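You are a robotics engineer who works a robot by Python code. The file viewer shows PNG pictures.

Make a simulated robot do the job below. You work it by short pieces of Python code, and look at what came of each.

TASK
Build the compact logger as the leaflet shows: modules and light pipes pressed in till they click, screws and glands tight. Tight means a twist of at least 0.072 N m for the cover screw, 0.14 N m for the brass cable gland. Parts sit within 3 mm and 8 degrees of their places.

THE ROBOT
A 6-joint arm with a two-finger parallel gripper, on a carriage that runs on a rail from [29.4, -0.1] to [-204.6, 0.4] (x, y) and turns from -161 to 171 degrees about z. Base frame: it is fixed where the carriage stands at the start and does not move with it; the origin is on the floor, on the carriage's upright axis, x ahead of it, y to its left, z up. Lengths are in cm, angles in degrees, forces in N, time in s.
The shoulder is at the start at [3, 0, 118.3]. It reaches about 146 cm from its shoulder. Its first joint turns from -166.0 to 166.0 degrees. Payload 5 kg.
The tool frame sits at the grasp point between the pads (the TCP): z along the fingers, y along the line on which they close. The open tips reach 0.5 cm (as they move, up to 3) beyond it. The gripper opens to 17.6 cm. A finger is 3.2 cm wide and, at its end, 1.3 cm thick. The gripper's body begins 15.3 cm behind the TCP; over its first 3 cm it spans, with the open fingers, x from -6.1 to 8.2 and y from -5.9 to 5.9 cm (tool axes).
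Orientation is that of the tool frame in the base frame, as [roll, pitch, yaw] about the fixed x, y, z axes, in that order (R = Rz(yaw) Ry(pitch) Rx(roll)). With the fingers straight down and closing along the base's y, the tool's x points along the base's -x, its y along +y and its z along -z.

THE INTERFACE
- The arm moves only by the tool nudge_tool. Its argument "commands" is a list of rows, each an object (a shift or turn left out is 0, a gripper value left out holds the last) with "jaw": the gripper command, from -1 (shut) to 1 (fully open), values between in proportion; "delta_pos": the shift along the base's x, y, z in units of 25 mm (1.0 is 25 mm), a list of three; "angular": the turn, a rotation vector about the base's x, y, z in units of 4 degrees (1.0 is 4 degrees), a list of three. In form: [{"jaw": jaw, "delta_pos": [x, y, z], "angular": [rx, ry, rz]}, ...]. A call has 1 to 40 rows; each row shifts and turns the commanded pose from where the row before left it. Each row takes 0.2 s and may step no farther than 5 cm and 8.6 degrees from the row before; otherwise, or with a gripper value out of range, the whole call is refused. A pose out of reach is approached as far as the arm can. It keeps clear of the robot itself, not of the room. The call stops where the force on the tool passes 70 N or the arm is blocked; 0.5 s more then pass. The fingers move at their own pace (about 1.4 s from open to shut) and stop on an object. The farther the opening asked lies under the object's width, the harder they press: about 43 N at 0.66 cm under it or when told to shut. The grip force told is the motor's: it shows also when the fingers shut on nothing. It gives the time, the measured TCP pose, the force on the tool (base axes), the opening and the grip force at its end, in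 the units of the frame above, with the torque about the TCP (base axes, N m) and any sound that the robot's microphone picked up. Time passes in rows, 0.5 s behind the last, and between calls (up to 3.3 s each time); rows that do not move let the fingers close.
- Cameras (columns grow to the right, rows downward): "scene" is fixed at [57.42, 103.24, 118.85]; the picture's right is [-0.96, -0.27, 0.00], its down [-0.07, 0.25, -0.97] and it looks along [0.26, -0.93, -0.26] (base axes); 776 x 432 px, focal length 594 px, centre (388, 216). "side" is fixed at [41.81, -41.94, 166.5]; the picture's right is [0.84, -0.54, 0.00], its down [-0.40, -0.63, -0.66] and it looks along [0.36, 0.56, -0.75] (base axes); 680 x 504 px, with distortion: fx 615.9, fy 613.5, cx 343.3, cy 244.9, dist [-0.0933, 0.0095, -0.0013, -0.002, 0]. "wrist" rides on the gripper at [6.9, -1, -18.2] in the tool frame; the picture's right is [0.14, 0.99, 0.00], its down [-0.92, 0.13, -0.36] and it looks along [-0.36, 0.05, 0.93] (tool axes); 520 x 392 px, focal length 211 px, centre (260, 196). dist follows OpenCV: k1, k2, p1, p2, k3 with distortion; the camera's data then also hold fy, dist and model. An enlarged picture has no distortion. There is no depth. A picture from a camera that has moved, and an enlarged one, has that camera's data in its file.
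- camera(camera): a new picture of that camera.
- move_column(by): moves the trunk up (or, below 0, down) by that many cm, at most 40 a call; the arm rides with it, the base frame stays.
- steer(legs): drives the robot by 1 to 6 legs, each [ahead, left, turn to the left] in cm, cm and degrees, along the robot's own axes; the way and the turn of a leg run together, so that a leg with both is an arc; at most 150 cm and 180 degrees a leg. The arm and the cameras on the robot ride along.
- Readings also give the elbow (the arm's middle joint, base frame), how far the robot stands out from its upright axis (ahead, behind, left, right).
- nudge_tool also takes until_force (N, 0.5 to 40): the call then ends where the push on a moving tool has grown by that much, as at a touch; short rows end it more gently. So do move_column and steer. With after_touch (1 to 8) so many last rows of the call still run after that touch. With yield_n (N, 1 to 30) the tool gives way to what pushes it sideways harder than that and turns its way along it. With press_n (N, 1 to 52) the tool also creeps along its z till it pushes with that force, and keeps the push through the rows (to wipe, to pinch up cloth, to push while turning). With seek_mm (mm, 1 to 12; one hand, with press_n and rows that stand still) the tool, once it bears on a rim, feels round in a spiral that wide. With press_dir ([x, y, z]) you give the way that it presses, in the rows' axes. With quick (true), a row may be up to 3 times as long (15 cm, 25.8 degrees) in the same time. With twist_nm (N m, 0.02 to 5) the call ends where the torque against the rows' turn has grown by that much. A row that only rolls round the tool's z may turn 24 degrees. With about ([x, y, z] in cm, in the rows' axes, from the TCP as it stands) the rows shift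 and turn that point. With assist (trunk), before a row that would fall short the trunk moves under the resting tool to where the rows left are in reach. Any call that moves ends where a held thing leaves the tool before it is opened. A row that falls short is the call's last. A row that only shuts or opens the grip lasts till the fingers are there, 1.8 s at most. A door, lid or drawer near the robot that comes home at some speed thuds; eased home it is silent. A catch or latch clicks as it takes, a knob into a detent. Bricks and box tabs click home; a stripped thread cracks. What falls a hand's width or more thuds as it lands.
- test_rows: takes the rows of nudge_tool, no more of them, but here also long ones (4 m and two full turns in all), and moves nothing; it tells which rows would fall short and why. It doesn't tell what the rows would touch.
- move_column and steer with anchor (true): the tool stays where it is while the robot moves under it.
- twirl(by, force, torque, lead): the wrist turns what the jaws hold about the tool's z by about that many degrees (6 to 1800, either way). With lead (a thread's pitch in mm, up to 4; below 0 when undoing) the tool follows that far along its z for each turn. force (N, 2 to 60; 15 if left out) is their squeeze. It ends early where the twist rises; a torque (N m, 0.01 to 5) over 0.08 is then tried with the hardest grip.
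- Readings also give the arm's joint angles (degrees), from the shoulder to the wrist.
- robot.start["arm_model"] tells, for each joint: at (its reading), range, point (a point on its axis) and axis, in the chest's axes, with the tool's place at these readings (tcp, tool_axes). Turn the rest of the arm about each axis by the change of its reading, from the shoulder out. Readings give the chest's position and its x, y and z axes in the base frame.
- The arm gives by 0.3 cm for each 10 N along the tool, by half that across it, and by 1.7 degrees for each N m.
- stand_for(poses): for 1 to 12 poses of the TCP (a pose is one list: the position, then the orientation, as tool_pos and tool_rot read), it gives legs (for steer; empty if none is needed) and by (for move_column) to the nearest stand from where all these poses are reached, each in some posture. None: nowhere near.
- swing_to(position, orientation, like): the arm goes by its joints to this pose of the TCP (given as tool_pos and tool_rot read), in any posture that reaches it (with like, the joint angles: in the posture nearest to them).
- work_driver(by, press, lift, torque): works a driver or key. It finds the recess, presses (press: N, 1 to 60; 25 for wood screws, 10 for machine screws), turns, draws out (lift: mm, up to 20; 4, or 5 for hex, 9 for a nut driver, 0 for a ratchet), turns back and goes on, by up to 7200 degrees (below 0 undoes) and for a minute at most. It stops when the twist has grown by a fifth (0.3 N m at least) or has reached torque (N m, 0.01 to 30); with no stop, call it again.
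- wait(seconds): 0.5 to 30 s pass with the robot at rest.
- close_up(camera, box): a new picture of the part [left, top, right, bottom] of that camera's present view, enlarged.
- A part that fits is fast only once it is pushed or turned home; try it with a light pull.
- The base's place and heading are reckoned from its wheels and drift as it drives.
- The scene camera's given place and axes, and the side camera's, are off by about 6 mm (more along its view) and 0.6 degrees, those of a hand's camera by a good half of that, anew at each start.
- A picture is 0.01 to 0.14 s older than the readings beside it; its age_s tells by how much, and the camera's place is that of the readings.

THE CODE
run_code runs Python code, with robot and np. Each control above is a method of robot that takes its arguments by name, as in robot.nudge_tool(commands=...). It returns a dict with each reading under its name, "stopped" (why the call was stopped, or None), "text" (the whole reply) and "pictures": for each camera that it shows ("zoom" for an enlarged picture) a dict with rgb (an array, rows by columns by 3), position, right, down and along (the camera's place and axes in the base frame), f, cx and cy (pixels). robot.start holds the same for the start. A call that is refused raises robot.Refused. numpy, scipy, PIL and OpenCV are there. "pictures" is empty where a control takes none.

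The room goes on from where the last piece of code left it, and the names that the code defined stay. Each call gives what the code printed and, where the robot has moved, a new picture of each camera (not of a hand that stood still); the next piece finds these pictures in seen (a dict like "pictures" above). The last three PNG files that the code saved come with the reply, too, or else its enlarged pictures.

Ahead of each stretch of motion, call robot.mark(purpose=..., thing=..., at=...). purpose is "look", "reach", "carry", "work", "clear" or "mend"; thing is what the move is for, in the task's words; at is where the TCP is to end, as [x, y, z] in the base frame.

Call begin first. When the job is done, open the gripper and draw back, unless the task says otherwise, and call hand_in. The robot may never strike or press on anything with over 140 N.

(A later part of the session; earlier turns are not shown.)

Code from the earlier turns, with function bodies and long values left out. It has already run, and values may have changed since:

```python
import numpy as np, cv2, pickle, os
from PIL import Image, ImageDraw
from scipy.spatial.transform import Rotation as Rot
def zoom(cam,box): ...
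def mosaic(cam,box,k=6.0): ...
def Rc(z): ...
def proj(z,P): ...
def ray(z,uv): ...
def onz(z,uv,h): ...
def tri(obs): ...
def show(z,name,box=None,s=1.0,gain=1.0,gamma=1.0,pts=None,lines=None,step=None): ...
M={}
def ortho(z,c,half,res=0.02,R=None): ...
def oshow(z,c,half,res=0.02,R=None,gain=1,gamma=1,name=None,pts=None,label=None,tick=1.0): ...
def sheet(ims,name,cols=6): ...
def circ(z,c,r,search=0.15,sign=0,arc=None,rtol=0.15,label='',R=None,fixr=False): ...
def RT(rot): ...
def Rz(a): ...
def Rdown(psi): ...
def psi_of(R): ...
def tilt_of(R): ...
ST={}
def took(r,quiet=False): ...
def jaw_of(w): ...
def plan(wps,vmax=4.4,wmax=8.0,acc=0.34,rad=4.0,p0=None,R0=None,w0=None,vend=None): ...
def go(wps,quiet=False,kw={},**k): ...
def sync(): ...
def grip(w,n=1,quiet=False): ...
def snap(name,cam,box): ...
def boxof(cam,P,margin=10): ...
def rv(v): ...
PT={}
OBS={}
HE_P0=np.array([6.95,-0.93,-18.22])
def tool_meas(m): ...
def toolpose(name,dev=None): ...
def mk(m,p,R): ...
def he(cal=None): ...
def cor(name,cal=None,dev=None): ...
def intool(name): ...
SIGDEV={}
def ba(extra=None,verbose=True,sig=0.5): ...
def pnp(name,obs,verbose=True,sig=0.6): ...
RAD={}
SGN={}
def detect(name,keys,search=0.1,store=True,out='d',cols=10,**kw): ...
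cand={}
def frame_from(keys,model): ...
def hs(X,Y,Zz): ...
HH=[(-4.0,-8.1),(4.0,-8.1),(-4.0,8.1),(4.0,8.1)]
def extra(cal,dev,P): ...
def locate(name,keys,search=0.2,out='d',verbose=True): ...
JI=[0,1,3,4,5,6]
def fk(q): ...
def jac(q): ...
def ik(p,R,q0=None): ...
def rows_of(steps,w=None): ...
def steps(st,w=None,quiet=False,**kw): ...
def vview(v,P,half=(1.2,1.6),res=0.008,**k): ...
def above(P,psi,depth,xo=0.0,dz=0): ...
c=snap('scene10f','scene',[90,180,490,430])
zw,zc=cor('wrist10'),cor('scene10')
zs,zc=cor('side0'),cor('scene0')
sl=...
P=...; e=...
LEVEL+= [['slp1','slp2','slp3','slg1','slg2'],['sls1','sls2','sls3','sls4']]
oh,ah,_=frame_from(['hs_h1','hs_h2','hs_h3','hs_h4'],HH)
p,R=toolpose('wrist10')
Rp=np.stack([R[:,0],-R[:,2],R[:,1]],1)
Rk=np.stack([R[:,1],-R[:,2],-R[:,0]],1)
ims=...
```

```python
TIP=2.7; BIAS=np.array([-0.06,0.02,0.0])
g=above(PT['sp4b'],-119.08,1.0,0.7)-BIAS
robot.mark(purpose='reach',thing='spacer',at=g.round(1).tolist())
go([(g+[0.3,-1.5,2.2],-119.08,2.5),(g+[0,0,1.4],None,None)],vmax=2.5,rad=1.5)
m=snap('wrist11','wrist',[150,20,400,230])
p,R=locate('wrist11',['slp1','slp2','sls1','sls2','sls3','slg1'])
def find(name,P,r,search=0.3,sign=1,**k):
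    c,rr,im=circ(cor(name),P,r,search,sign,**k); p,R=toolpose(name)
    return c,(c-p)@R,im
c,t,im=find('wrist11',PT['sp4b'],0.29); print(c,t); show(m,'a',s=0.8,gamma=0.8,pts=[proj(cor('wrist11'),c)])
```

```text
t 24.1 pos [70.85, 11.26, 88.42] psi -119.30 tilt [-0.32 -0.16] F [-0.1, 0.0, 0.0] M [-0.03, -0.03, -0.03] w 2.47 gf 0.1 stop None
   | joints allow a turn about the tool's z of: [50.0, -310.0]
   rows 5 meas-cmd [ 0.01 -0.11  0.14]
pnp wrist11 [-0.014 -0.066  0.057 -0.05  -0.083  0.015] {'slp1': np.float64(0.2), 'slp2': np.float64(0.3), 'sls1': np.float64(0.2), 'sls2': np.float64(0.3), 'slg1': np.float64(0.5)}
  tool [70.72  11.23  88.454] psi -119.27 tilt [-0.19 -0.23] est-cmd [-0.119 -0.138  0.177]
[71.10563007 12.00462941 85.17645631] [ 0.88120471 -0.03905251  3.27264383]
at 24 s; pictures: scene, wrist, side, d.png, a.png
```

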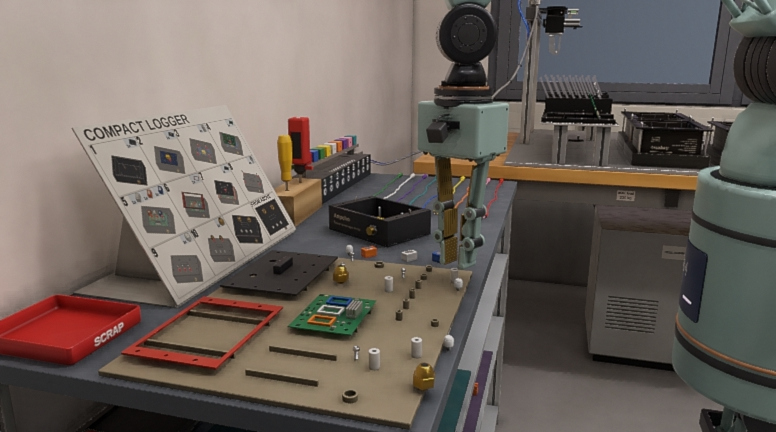

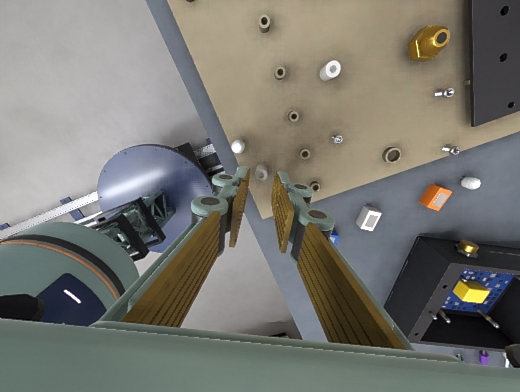

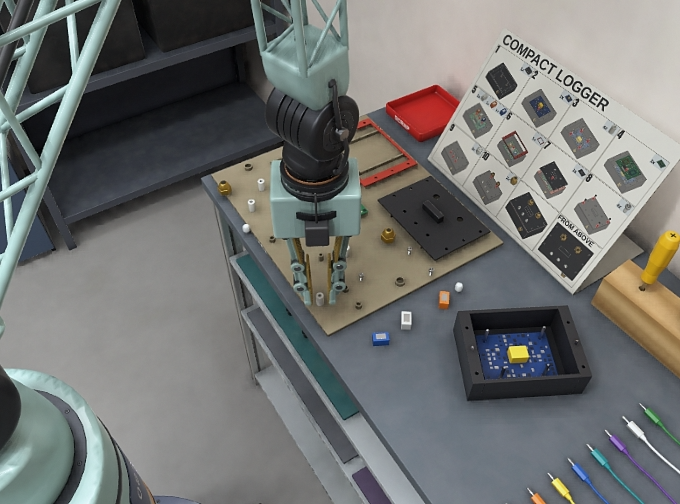

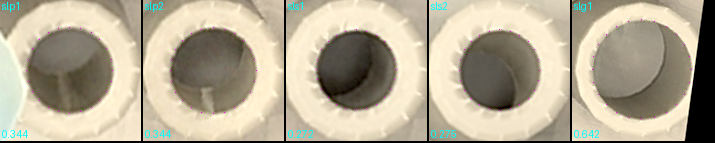

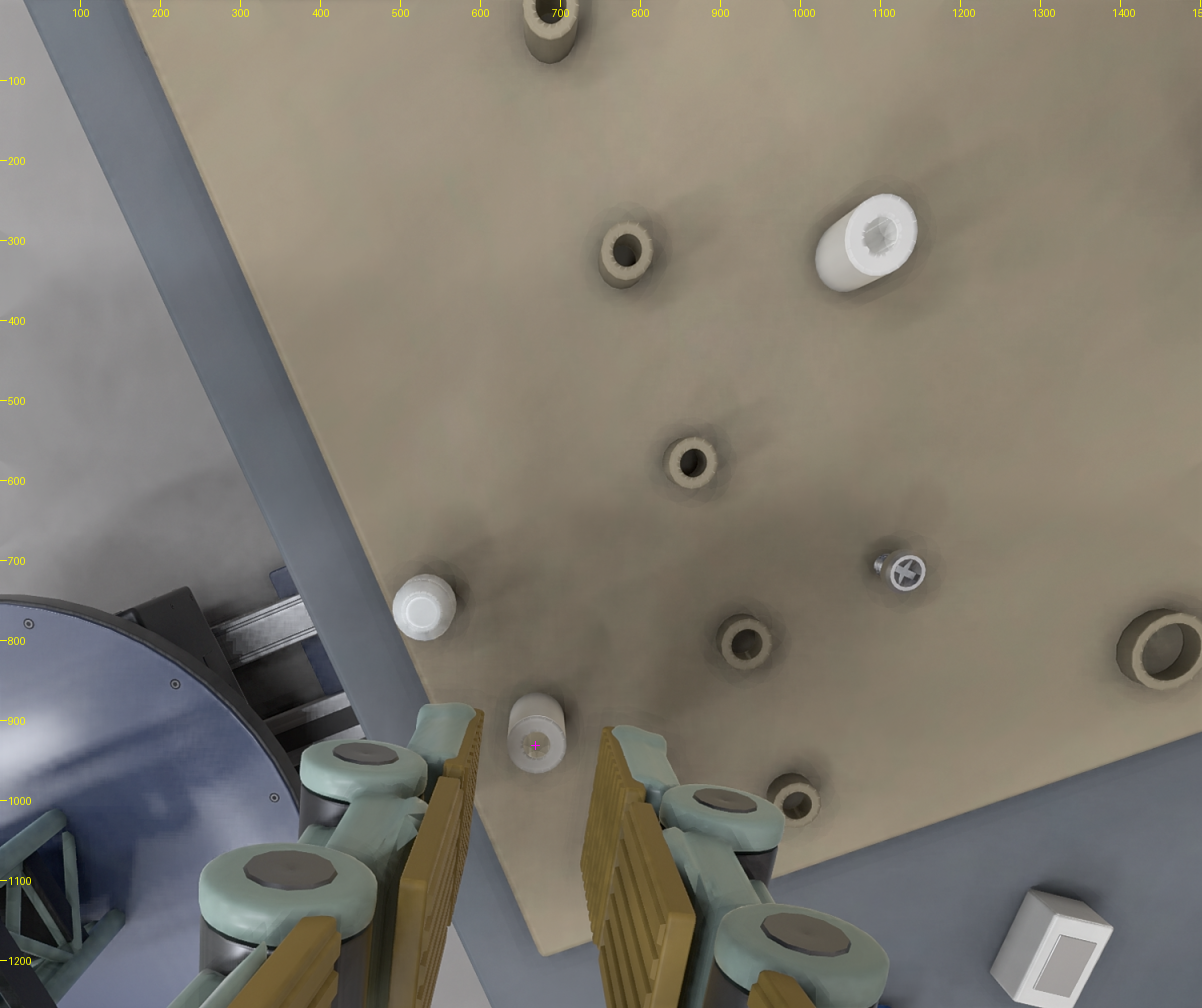

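```python
go([(g,None,2.2)],vmax=0.7)
grip(0.75)
m=snap('wrist12','wrist',[150,20,400,230])
p,R=locate('wrist12',['slp2','sls1','sls2','slg1'])
c,t,im=find('wrist12',PT['sp4b'],0.29,0.2); print(c,t)
c2,t2,im2=find('wrist12',PT['sp4b'],0.63,0.2,sign=0,rtol=0.05); print(c2,t2)
sheet([im,im2],'b')
show(m,'a',[500,780,850,1100],s=2.5,gamma=0.7,pts=[proj(cor('wrist12'),c)])
```

```text
t 25.3 pos [70.8, 11.45, 87.07] psi -119.10 tilt [-0.05 -0.09] F [0.1, 0.6, -0.5] M [0.03, 0.01, -0.02] w 2.27 gf 0.1 stop None
   | joints allow a turn about the tool's z of: [60.0, -320.0]
   rows 5 meas-cmd [-0.04  0.08  0.19]
t 26.2 pos [70.8, 11.46, 87.04] psi -119.10 tilt [-0.05 -0.09] F [-0.6, 0.2, -0.4] M [0.0, -0.01, -0.02] w 1.27 gf 24.0 stop None
   | mean force: [-0.15, 0.05, -0.16] | joints allow a turn about the tool's z of: [60.0, -320.0]
pnp wrist12 [-0.038 -0.027 -0.01   0.     0.013 -0.022] {'slp2': np.float64(0.2), 'sls1': np.float64(0.2), 'sls2': np.float64(0.1)}
  tool [70.646 11.341 87.041] psi -119.18 tilt [-0.06 -0.06] est-cmd [-0.194 -0.027  0.164]
[71.09576455 12.12542437 85.17645631] [0.90649894 0.01138151 1.86308349]
[71.0621406  12.04303569 85.17645631] [0.81817233 0.02219162 1.86320732]
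at 26 s; pictures: scene, wrist, side, d.png, b.png, a.png
```

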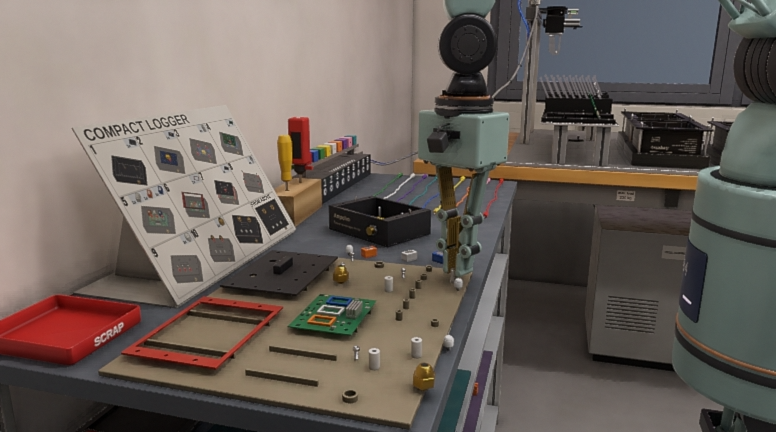

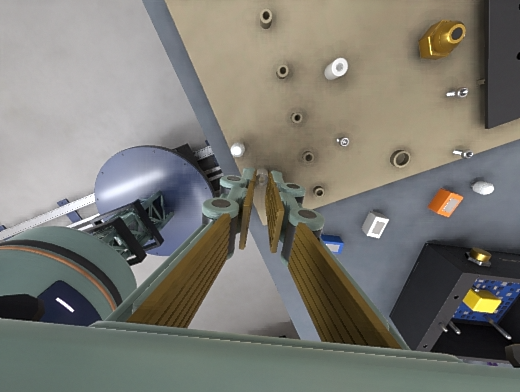

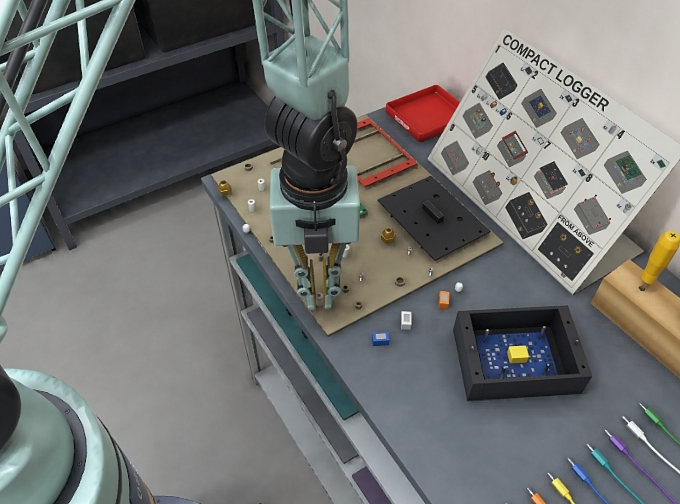

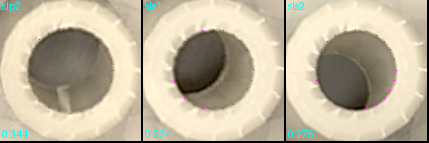

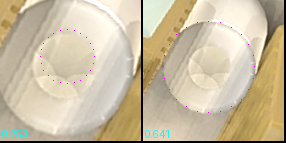

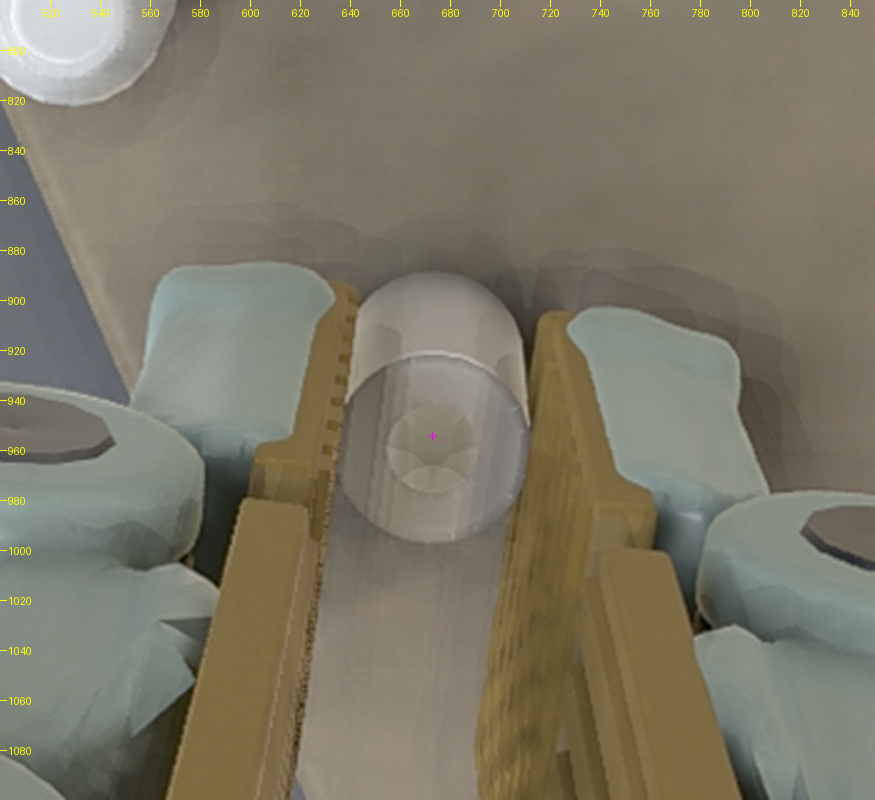

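```python
PINS={'pin1':(-4.19,4.595),'pin2':(-4.19,-4.605),'pin3':(2.61,3.395),'pin4':(2.61,-3.405)}; ZPIN=-1.17
Rtl=np.diag([1.,-1,-1])  # plane axes for circles seen in the tool frame
def held_cyl(name,top,r,L,rb=None,search=0.15,arc=(-70,70)):
    z=intool(name)
    c,rr,i1=circ(z,top,r,search,0,rtol=0.04,R=Rtl,label='top')
    rb=r if rb is None else rb
    b,r2,i2=circ(z,c+[0,0,L],rb,0.12,0,arc=arc,R=Rtl,fixr=True,label='bot')
    return c,b,[i1,i2]
top,bot,ims=held_cyl('wrist12',t2,0.645,2.2); print(top,bot)
def tcp_for(Pw,pt,psi): return np.array(Pw)-Rdown(psi)@np.array(pt)
psi=ah
tgt=tcp_for(hs(*PINS['pin2'],ZPIN+0.55),np.r_[top[:2],top[2]+2.2],psi)-BIAS
robot.mark(purpose='carry',thing='spacer',at=(tgt-[0,0,2.8]).round(1).tolist())
c=ST['cp']
go([(np.r_[c[:2],94.5],None,None),(np.r_[tgt[:2],95.0],psi,None),(tgt,None,None)],rad=[4,1.6],vend=0.5)
m=snap('wrist13','wrist',[150,80,440,240])
p,R=locate('wrist13',['hs_h1','hs_h3','dw1','dw2'],search=0.3)
top,bot,ims2=held_cyl('wrist13',top,0.645,2.2); print(top,bot)
def inh(P): return (np.array(P)-oh)@Rz(ah)
print('top',inh(p+R@top).round(3),'bot',inh(p+R@bot).round(3))
s=snap('side13','side',[450,290,565,375])
sheet(ims+ims2,'d'); show(m,'a',s=0.8,gamma=0.6); show(s,'b',s=1.6,gamma=0.7,pts=proj(cor('side13'),[p+R@top,p+R@bot,hs(*PINS['pin2'],ZPIN)]))
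```

```text
[0.81894678 0.02308443 1.86320732] [0.82020193 0.03624209 4.06320732]
t 29.1 pos [89.0, -9.44, 91.23] psi -119.10 tilt [-0.05 -0.09] F [0.8, 0.5, 0.2] M [0.0, -0.01, 0.03] w 1.27 gf 24.5 stop None
   | joints allow a turn about the tool's z of: [60.0, -280.0]
   rows 12 meas-cmd [0.05 0.02 0.01]
pnp wrist13 [ 0.008 -0.067  0.039 -0.032 -0.073 -0.064] {'hs_h1': np.float64(0.5), 'hs_h3': np.float64(0.5), 'dw1': np.float64(2.3), 'dw2': np.float64(0.1)}
  tool [88.946 -9.463 91.255] psi -119.20 tilt [ 0.   -0.15] est-cmd [-0.004 -0.003  0.037]
[0.81800585 0.02384828 1.86320732] [0.82176873 0.03703857 4.06320732]
top [-4.192 -4.54   1.615] bot [-4.19  -4.524 -0.585]
at 29 s; pictures: scene, wrist, side, d.png, a.png, b.png
```

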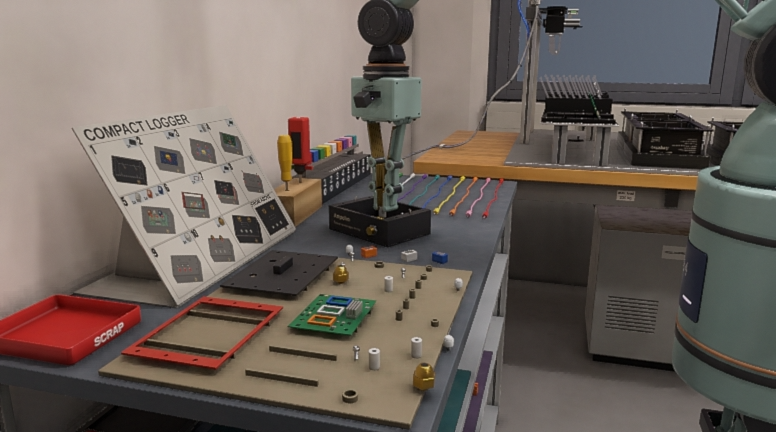

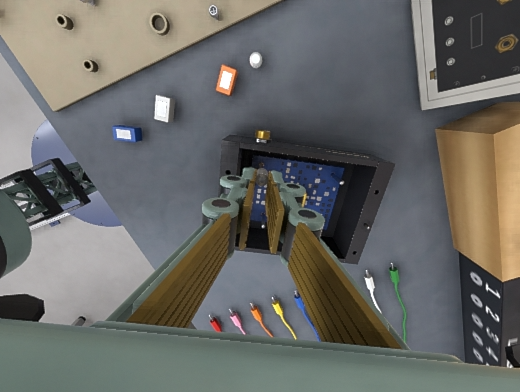

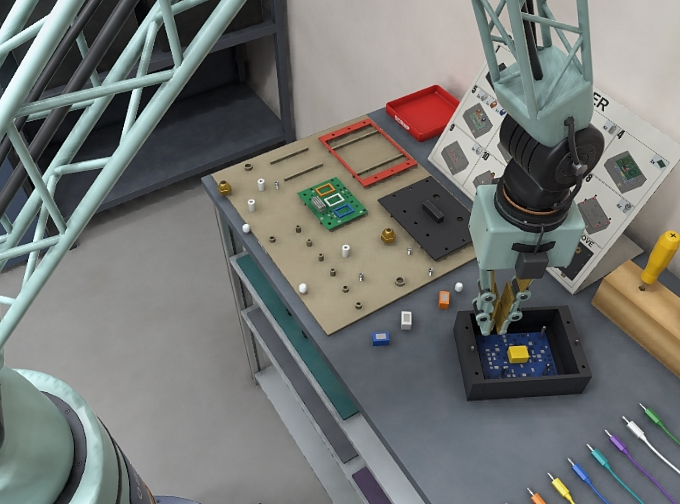

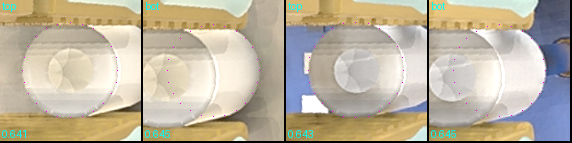

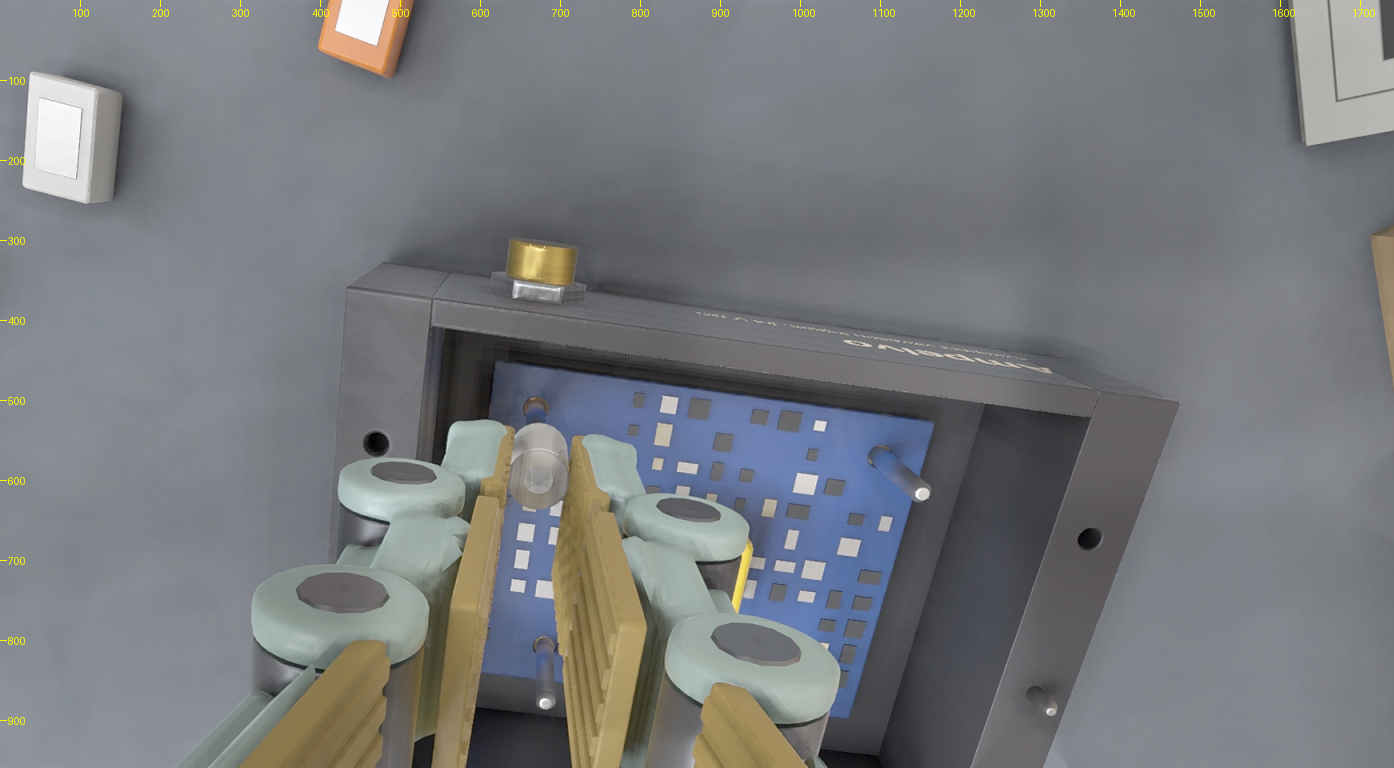

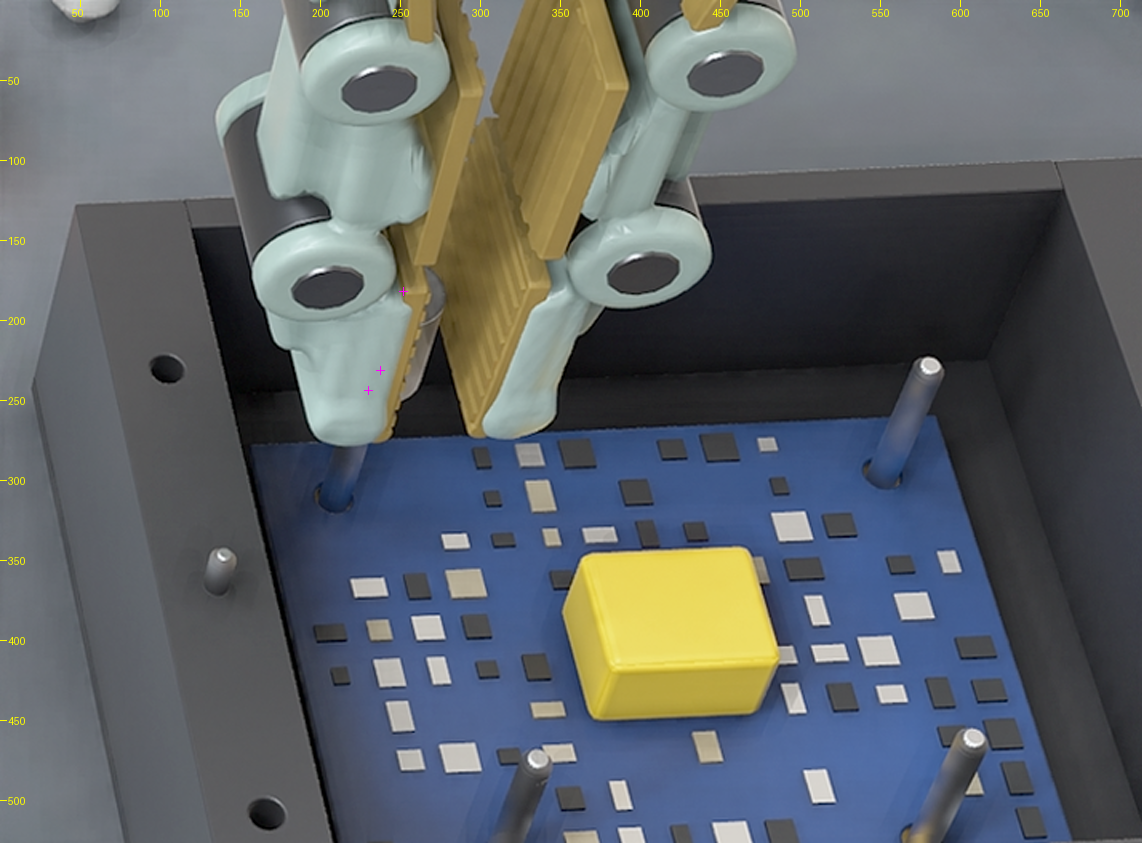

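```python
for k,(X,Y) in PINS.items(): PT[k]=hs(X,Y,ZPIN); RAD[k]=0.14; SGN[k]=-1
p,R=locate('wrist13',['hs_h1','hs_h3','dw2','pin1','pin4'],search=0.15)
print('bot',inh(p+R@bot).round(3))
d=hs(*PINS['pin2'],0)-(p+R@bot); d[2]=0; print(d)
st=[d+[0,0,-0.15]]+[[0,0,-0.15]]*4+[[0,0,-0.35]]*3+[[0,0,-0.22]]
r=steps(st,until_force=4)
m=snap('wrist14','wrist',[150,80,440,240])
p,R=locate('wrist14',['hs_h1','hs_h3','dw2','pin1','pin4'],search=0.2)
top,bot,ims2=held_cyl('wrist14',top,0.645,2.2); print(top,bot)
print('top',inh(p+R@top).round(3),'bot',inh(p+R@bot).round(3))
show(m,'a',[300,250,1000,950],s=1.3,gamma=0.6)
```

```text
pnp wrist13 [ 0.01  -0.073  0.058 -0.047  0.01  -0.054] {'hs_h1': np.float64(0.3), 'hs_h3': np.float64(0.2), 'dw2': np.float64(0.7), 'pin1': np.float64(0.8), 'pin4': np.float64(0.9)}
  tool [88.949 -9.47  91.274] psi -119.18 tilt [-0.08 -0.17] est-cmd [-0.002 -0.009  0.056]
bot [-4.182 -4.523 -0.567]
[-0.06760157  0.04653577  0.        ]
t 31.2 pos [88.84, -9.33, 89.53] psi -119.10 tilt [ 0.26 -0.15] F [3.1, 0.1, 0.0] M [0.04, -0.03, -0.01] w 1.27 gf 23.8 stop None
   | joints allow a turn about the tool's z of: [60.0, -280.0]
   meas-cmd [-0.04  0.08  0.33]
pnp wrist14 [ 0.042 -0.109 -0.033  0.03   0.083  0.02 ] {'hs_h1': np.float64(0.4), 'hs_h3': np.float64(0.2), 'dw2': np.float64(1.3), 'pin1': np.float64(0.7), 'pin4': np.float64(0.7)}
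  tool [88.82  -9.435 89.489] psi -119.16 tilt [ 0.14 -0.12] est-cmd [-0.063 -0.021  0.291]
[0.83129163 0.02331298 1.86320732] [0.82207465 0.03821245 4.06320732]
top [-4.172 -4.662 -0.149] bot [-4.161 -4.64  -2.349]
at 31 s; pictures: scene, wrist, side, d.png, a.png
```

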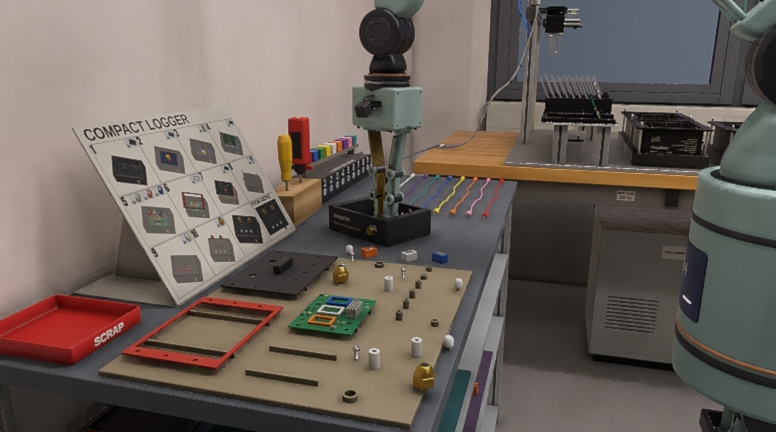

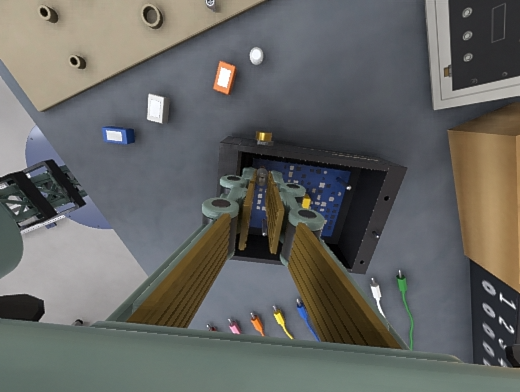

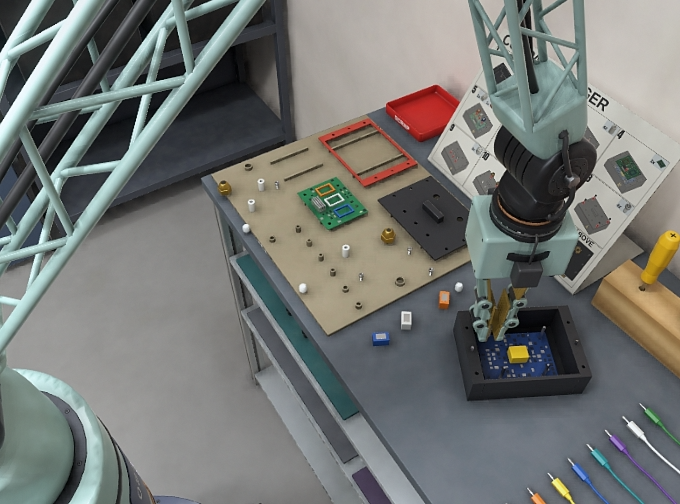

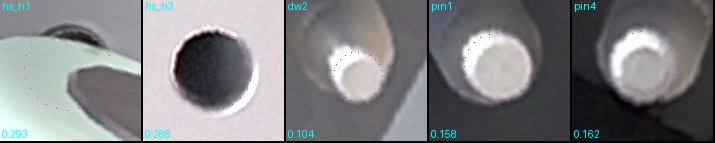

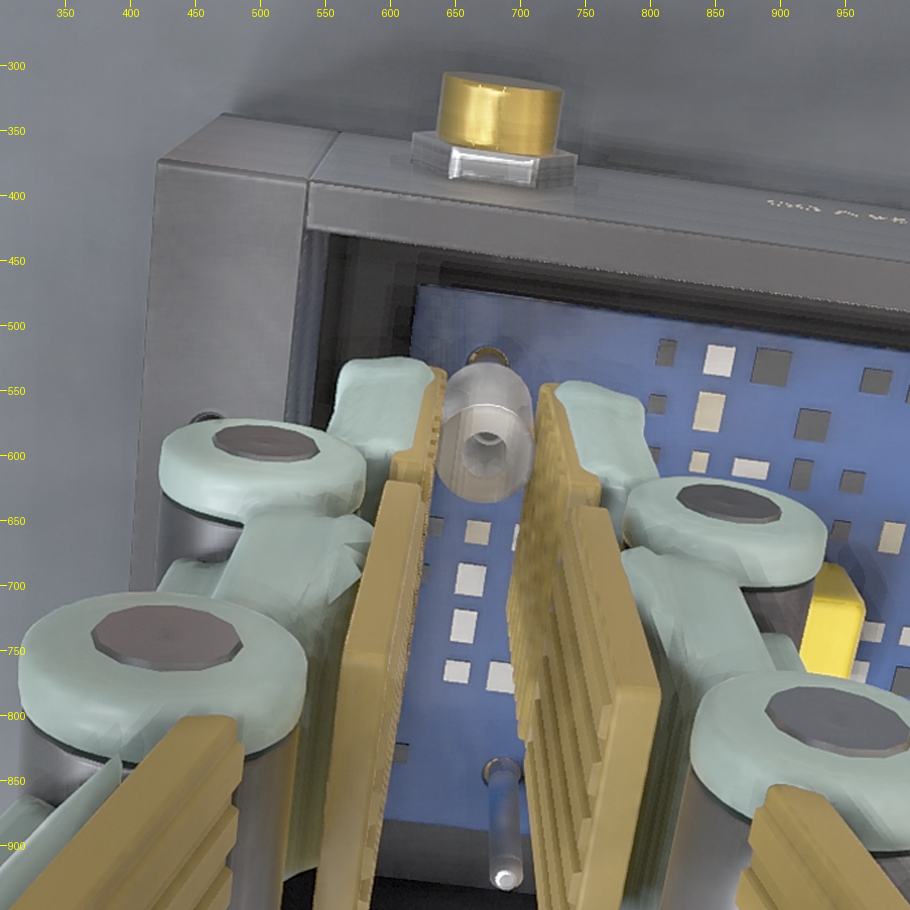

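```python
robot.mark(purpose='clear',thing='spacer',at=(ST['cp']+[0,0,4]).round(1).tolist())
grip(1.75)
s=snap('side15','side',[450,290,565,375]); m=snap('wrist15','wrist',[215,140,310,215])
sheet([show(s,None,s=1.0,gamma=0.7),show(m,None,s=1.2,gamma=0.6)],'b',2)
g=above(PT['sp3top'],ah,1.05,0.7)-BIAS
robot.mark(purpose='reach',thing='spacer',at=g.round(1).tolist())
c=ST['cp']
go([(np.r_[c[:2],93.8],None,1.75),(g+[0,0,6.0],ah,2.4),(g+[0,0,1.5],None,2.4)],rad=[1.8,3],vend=0.5)
m=snap('wrist16','wrist',[60,0,460,230])
p,R=locate('wrist16',['sls3','sls4','gr_h2','gr_h4','cov_l1','cov_l2','cov_h1','slp3'],search=0.3)
c,t,im=find('wrist16',PT['sp3top'],0.645,0.2,sign=0,rtol=0.04); print(c,t); show(m,'a',s=0.55,gamma=0.8,pts=[proj(cor('wrist16'),c)])
```

```text
t 32.0 pos [88.73, -9.42, 89.38] psi -119.10 tilt [ 0.26 -0.15] F [-0.9, -0.5, 0.4] M [0.02, 0.02, 0.04] w 1.68 gf 0.0 stop None
   | mean force: [1.34, -0.2, -0.25] | joints allow a turn about the tool's z of: [60.0, -280.0]
t 34.8 pos [79.92, 18.21, 88.56] psi -119.30 tilt [ 0.13 -0.19] F [0.7, -0.2, -1.1] M [0.02, 0.06, 0.03] w 2.27 gf 0.0 stop None
   | joints allow a turn about the tool's z of: [30.0, -310.0]
   rows 12 meas-cmd [-0.28  0.14  0.23]
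pnp wrist16 [-0.015  0.016  0.018  0.016 -0.039 -0.022] {'sls3': np.float64(0.3), 'sls4': np.float64(0.3), 'gr_h2': np.float64(1.0), 'gr_h4': np.float64(1.6), 'cov_l1': np.float64(0.1), 'cov_l2': np.float64(0.0), 'cov_h1': np.float64(0.3), 'slp3': np.float64(0.6)}
  tool [79.855 18.228 88.566] psi -119.37 tilt [ 0.15 -0.18] est-cmd [-0.342  0.161  0.24 ]
[80.47317699 18.70361142 85.17567472] [0.72267913 0.29306685 3.39046287]
at 35 s; pictures: scene, wrist, side, b.png, d.png, a.png
```

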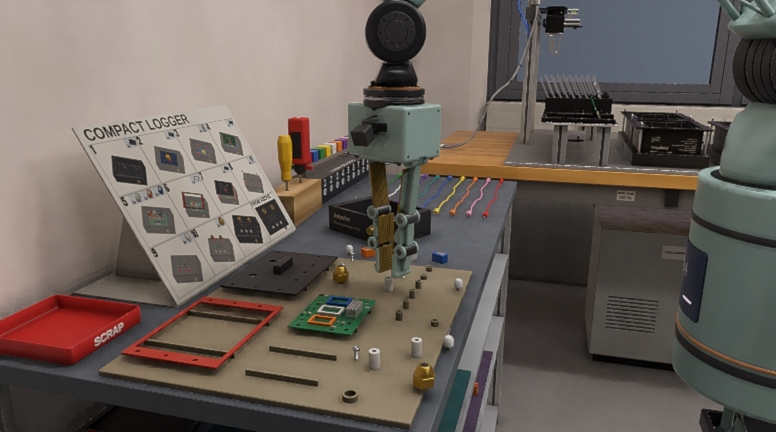

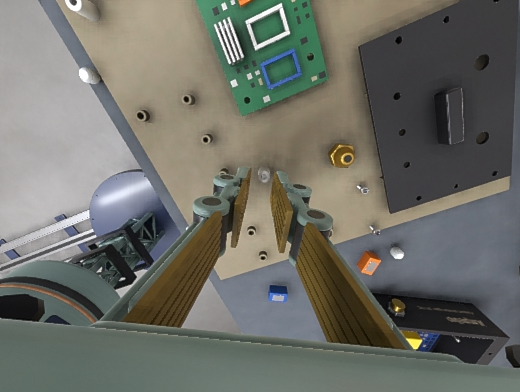

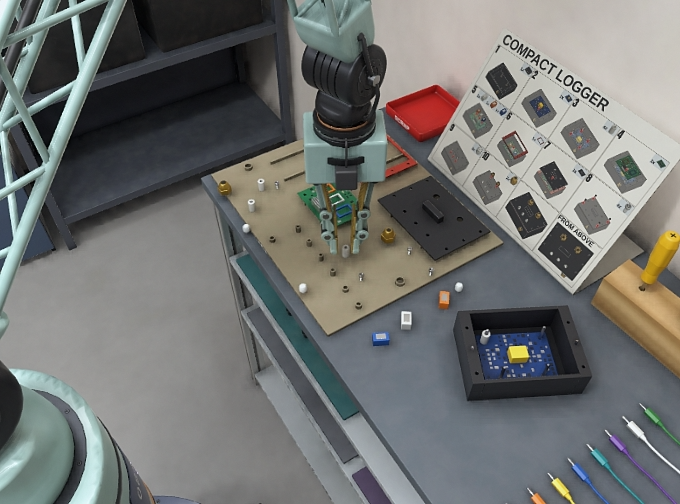

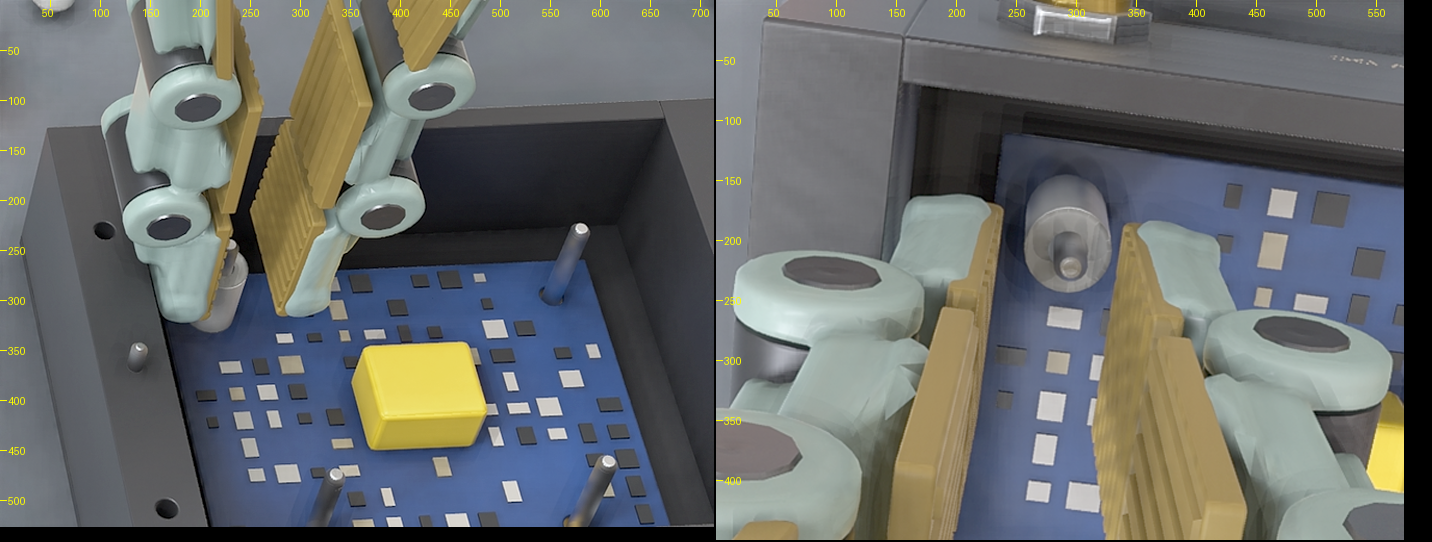

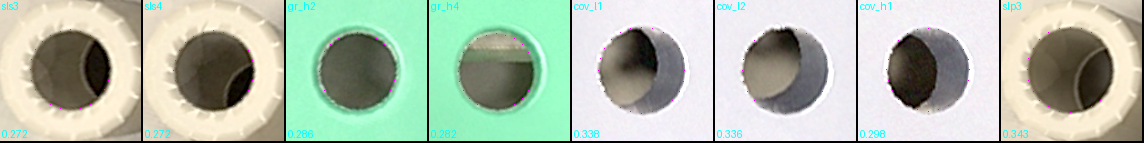

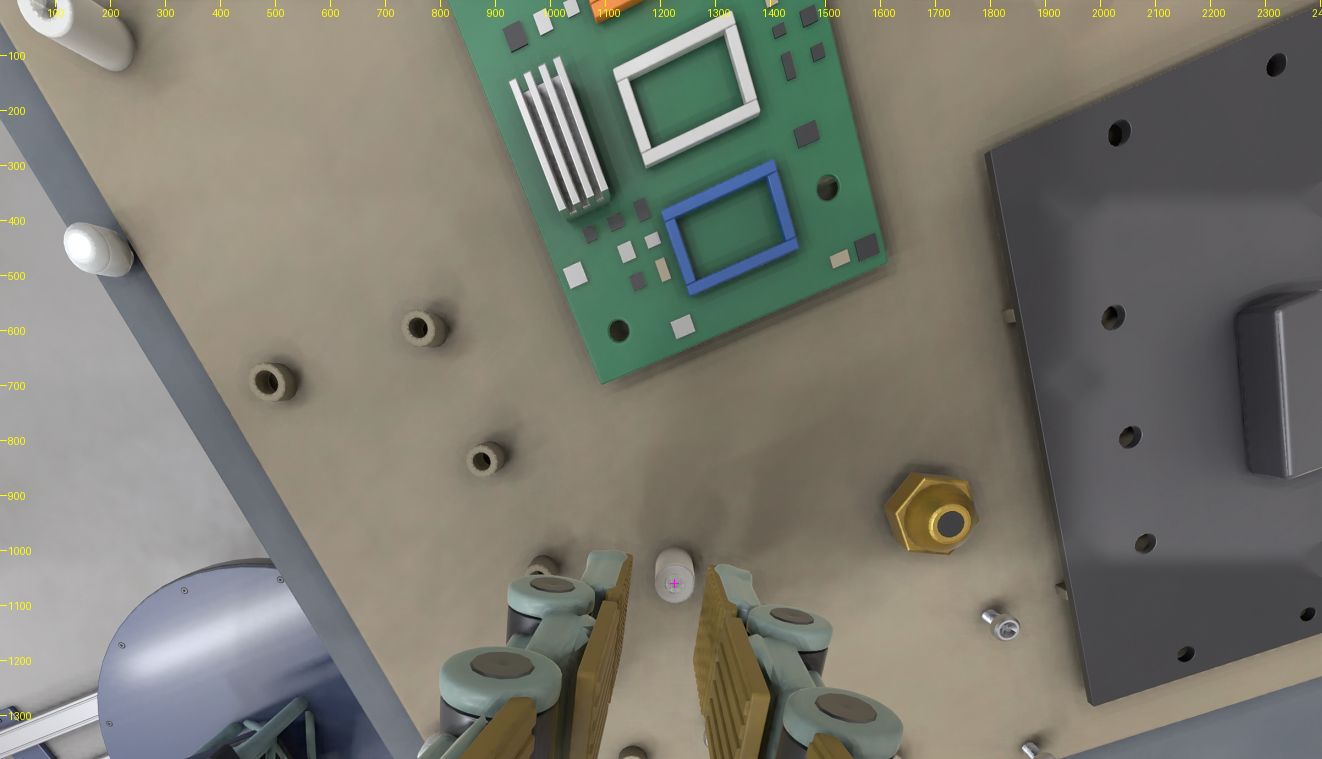

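```python
for n in ('wrist2','wrist3','wrist4','wrist5','wrist6','wrist7','wrist8','wrist9','wrist10','wrist11','wrist12','wrist13','wrist14','wrist15','wrist16'):
    m=M[n]; p2=m['position']-m['tR']@HE_P0; pe,Re=toolpose(n); q0=np.array(m['joints'])[JI]
    qc=ik(m['cp'],m['cR'],q0); qe=ik(pe,Re,q0)
    print('%-8s'%n,'read',(m['tp']-m['cp']).round(2),'cam',(p2-m['cp']).round(2),'est',(pe-m['cp']).round(2),'rot',Rot.from_matrix(Re@m['cR'].T).as_rotvec(degrees=True).round(2),'dq',(qe-qc).round(2),'jr',(q0-qc).round(1),'qc',qc.round(1))
```

```text
wrist2   read [-0.09  0.01 -0.05] cam [-0.08  0.05 -0.02] est [-0.08  0.04  0.01] rot [-0.18 -0.07  0.04] dq [-0.13 -0.02  0.03 -0.28  0.04  0.29] jr [-0.3  0.1 -0.2 -0.2  0.1  0.1] qc [-32.7  46.7  90.1  -0.   43.2  37.8]
wrist3   read [ 0.06 -0.03  0.18] cam [-0.02  0.07  0.18] est [ 0.01 -0.01  0.13] rot [-0.26  0.11 -0.36] dq [-0.05 -0.01 -0.22 -0.26  0.46  0.62] jr [-0.1  0.1 -0.5 -0.2  0.6  0.4] qc [-32.5  51.3  91.3  -0.   37.4  38. ]
wrist4   read [ 0.06 -0.03  0.16] cam [0.01 0.06 0.17] est [0.01 0.   0.11] rot [-0.25  0.11 -0.32] dq [-0.06  0.01 -0.23 -0.25  0.45  0.58] jr [-0.1  0.1 -0.4 -0.2  0.6  0.4] qc [-32.5  51.3  91.3  -0.   37.4  38. ]
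wrist5   read [-0.06  0.1  -0.07] cam [-0.27  0.16 -0.  ] est [-0.14  0.15 -0.  ] rot [ 0.11 -0.22 -0.05] dq [-0.03 -0.14  0.37  0.32 -0.43 -0.2 ] jr [-0.2 -0.   0.2  0.3 -0.3 -0.2] qc [ 11.6  38.9 112.9  -0.   28.1 108. ]
wrist6   read [ 0.14  0.05 -0.1 ] cam [ 0.02  0.16 -0.17] est [ 0.07  0.12 -0.13] rot [ 0.11 -0.2  -0.12] dq [-0.03  0.08  0.08  0.36 -0.34 -0.17] jr [-0.3  0.2 -0.1  0.4 -0.2 -0.2] qc [ 11.8  41.1 113.4  -0.   25.5 107.7]
wrist7   read [ 0.12 -0.02  0.03] cam [-0.19 -0.03 -0.07] est [-0.02 -0.01 -0.01] rot [ 0.09 -0.17 -0.14] dq [ 0.06 -0.04  0.14  0.29 -0.25 -0.19] jr [-0.1  0.1 -0.   0.4 -0.1 -0.4] qc [ 11.8  41.1 113.7  -0.   25.1 107.7]
wrist8   read [0.1  0.16 0.  ] cam [-0.17  0.07  0.05] est [-0.05  0.07  0.04] rot [-0.02 -0.   -0.03] dq [-0.05 -0.06  0.09 -0.06 -0.04  0.13] jr [-0.3 -0.  -0.1  0.1  0.  -0.1] qc [ 11.7  43.8 113.9  -0.   22.3 107.8]
wrist9   read [0.05 0.14 0.  ] cam [-0.11  0.2   0.03] est [-0.04  0.08  0.01] rot [ 0.13 -0.01 -0.18] dq [-0.   -0.03  0.07  0.34 -0.02 -0.13] jr [-0.2 -0.  -0.1  0.4  0.  -0.3] qc [ 11.7  44.1 113.8  -0.   22.1 107.8]
wrist10  read [-0.11 -0.09  0.13] cam [-0.41 -0.15  0.09] est [-0.29 -0.09  0.09] rot [-0.14  0.38 -0.19] dq [-0.   -0.11  0.07 -0.99  0.43  1.17] jr [-0.1 -0.  -0.  -0.5  0.4  0.4] qc [ -7.   35.9 139.4  -0.    4.6 126.2]
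wrist11  read [ 0.01 -0.11  0.14] cam [-0.22 -0.04  0.1 ] est [-0.12 -0.14  0.18] rot [-0.23  0.19 -0.19] dq [ 0.   -0.2  -0.01 -2.46  0.46  2.64] jr [-0.  -0.2 -0.2 -0.8  0.6  0.6] qc [-13.3  36.  140.2  -0.    3.8 132.5]
wrist12  read [-0.04  0.09  0.16] cam [-0.27 -0.09  0.19] est [-0.19 -0.03  0.16] rot [-0.06  0.06 -0.1 ] dq [-0.05 -0.21  0.18 -1.16  0.11  1.3 ] jr [-0.1 -0.2  0.   0.4  0.2 -0.5] qc [-13.3  37.6 140.3  -0.    2.1 132.5]
wrist13  read [0.05 0.02 0.01] cam [-0.07  0.11 -0.02] est [-0.   -0.01  0.06] rot [-0.17  0.08 -0.1 ] dq [-0.08 -0.03 -0.05 -0.46  0.14  0.6 ] jr [-0.2  0.  -0.2  0.   0.2 -0.1] qc [  8.2  38.9 118.   -0.   23.1 111. ]
wrist14  read [-0.04  0.08  0.33] cam [-0.17  0.09  0.32] est [-0.06 -0.02  0.29] rot [-0.12 -0.14 -0.08] dq [-0.02 -0.3   0.17 -0.27 -0.03  0.35] jr [-0.2 -0.2 -0.   0.   0.1 -0. ] qc [  8.2  40.5 118.3  -0.   21.1 111. ]
wrist15  read [-0.15 -0.01  0.18] cam [-0.29  0.11  0.15] est [-0.22  0.05  0.16] rot [-0.1  -0.19 -0.11] dq [-0.06 -0.28  0.44 -0.22 -0.37  0.37] jr [-0.2 -0.2  0.2  0.1 -0.2 -0. ] qc [  8.2  40.5 118.3  -0.   21.1 111. ]
wrist16  read [-0.28  0.14  0.23] cam [-0.38  0.15  0.21] est [-0.34  0.16  0.24] rot [-0.18 -0.15 -0.29] dq [-0.37 -0.33  0.4  -0.89 -0.15  1.52] jr [-0.5 -0.2  0.2 -0.6  0.2  1. ] qc [-17.4  38.8 126.8  -0.   14.3 136.6]
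at 35 s; pictures: none, as the robot has not moved
```

```python
want=above(c,ah,1.05,0.7); d=want-p; print(d)
go([(ST['cp']+[d[0]*0.9,d[1]*0.9,-0.6],None,None),(ST['cp']+[d[0]*0.9,d[1]*0.9,d[2]+0.05],None,2.3)],vmax=0.7,rad=0.2)
m=snap('wrist17','wrist',[100,20,400,230])
p,R=locate('wrist17',['sls3','sls4','gr_h2','gr_h4','cov_l1','cov_l2','slp3'],search=0.3,out=None)
c,t,im=find('wrist17',PT['sp3top'],0.645,0.2,sign=0,rtol=0.04); print(c,t)
```

```text
[ 0.27842014 -0.13649263 -1.74039593]
t 36.0 pos [80.29, 18.12, 86.71] psi -119.30 tilt [ 0.17 -0.1 ] F [-0.1, 0.1, 0.1] M [0.02, 0.05, 0.01] w 2.27 gf 0.1 stop None
   | joints allow a turn about the tool's z of: [30.0, -310.0]
   rows 5 meas-cmd [-0.16  0.18  0.07]
pnp wrist17 [-0.017 -0.083  0.043 -0.009 -0.123  0.007] {'sls3': np.float64(0.4), 'sls4': np.float64(0.2), 'gr_h2': np.float64(1.4), 'gr_h4': np.float64(0.7), 'slp3': np.float64(0.7)}
  tool [80.186 18.059 86.74 ] psi -119.32 tilt [ 0.25 -0.17] est-cmd [-0.261  0.114  0.104]
[80.48272964 18.70258454 85.17567472] [ 0.70728588 -0.0649683   1.56322766]
at 36 s; pictures: scene, wrist, side, 524_zoom.png, 525_zoom.png, 526_zoom.png
```

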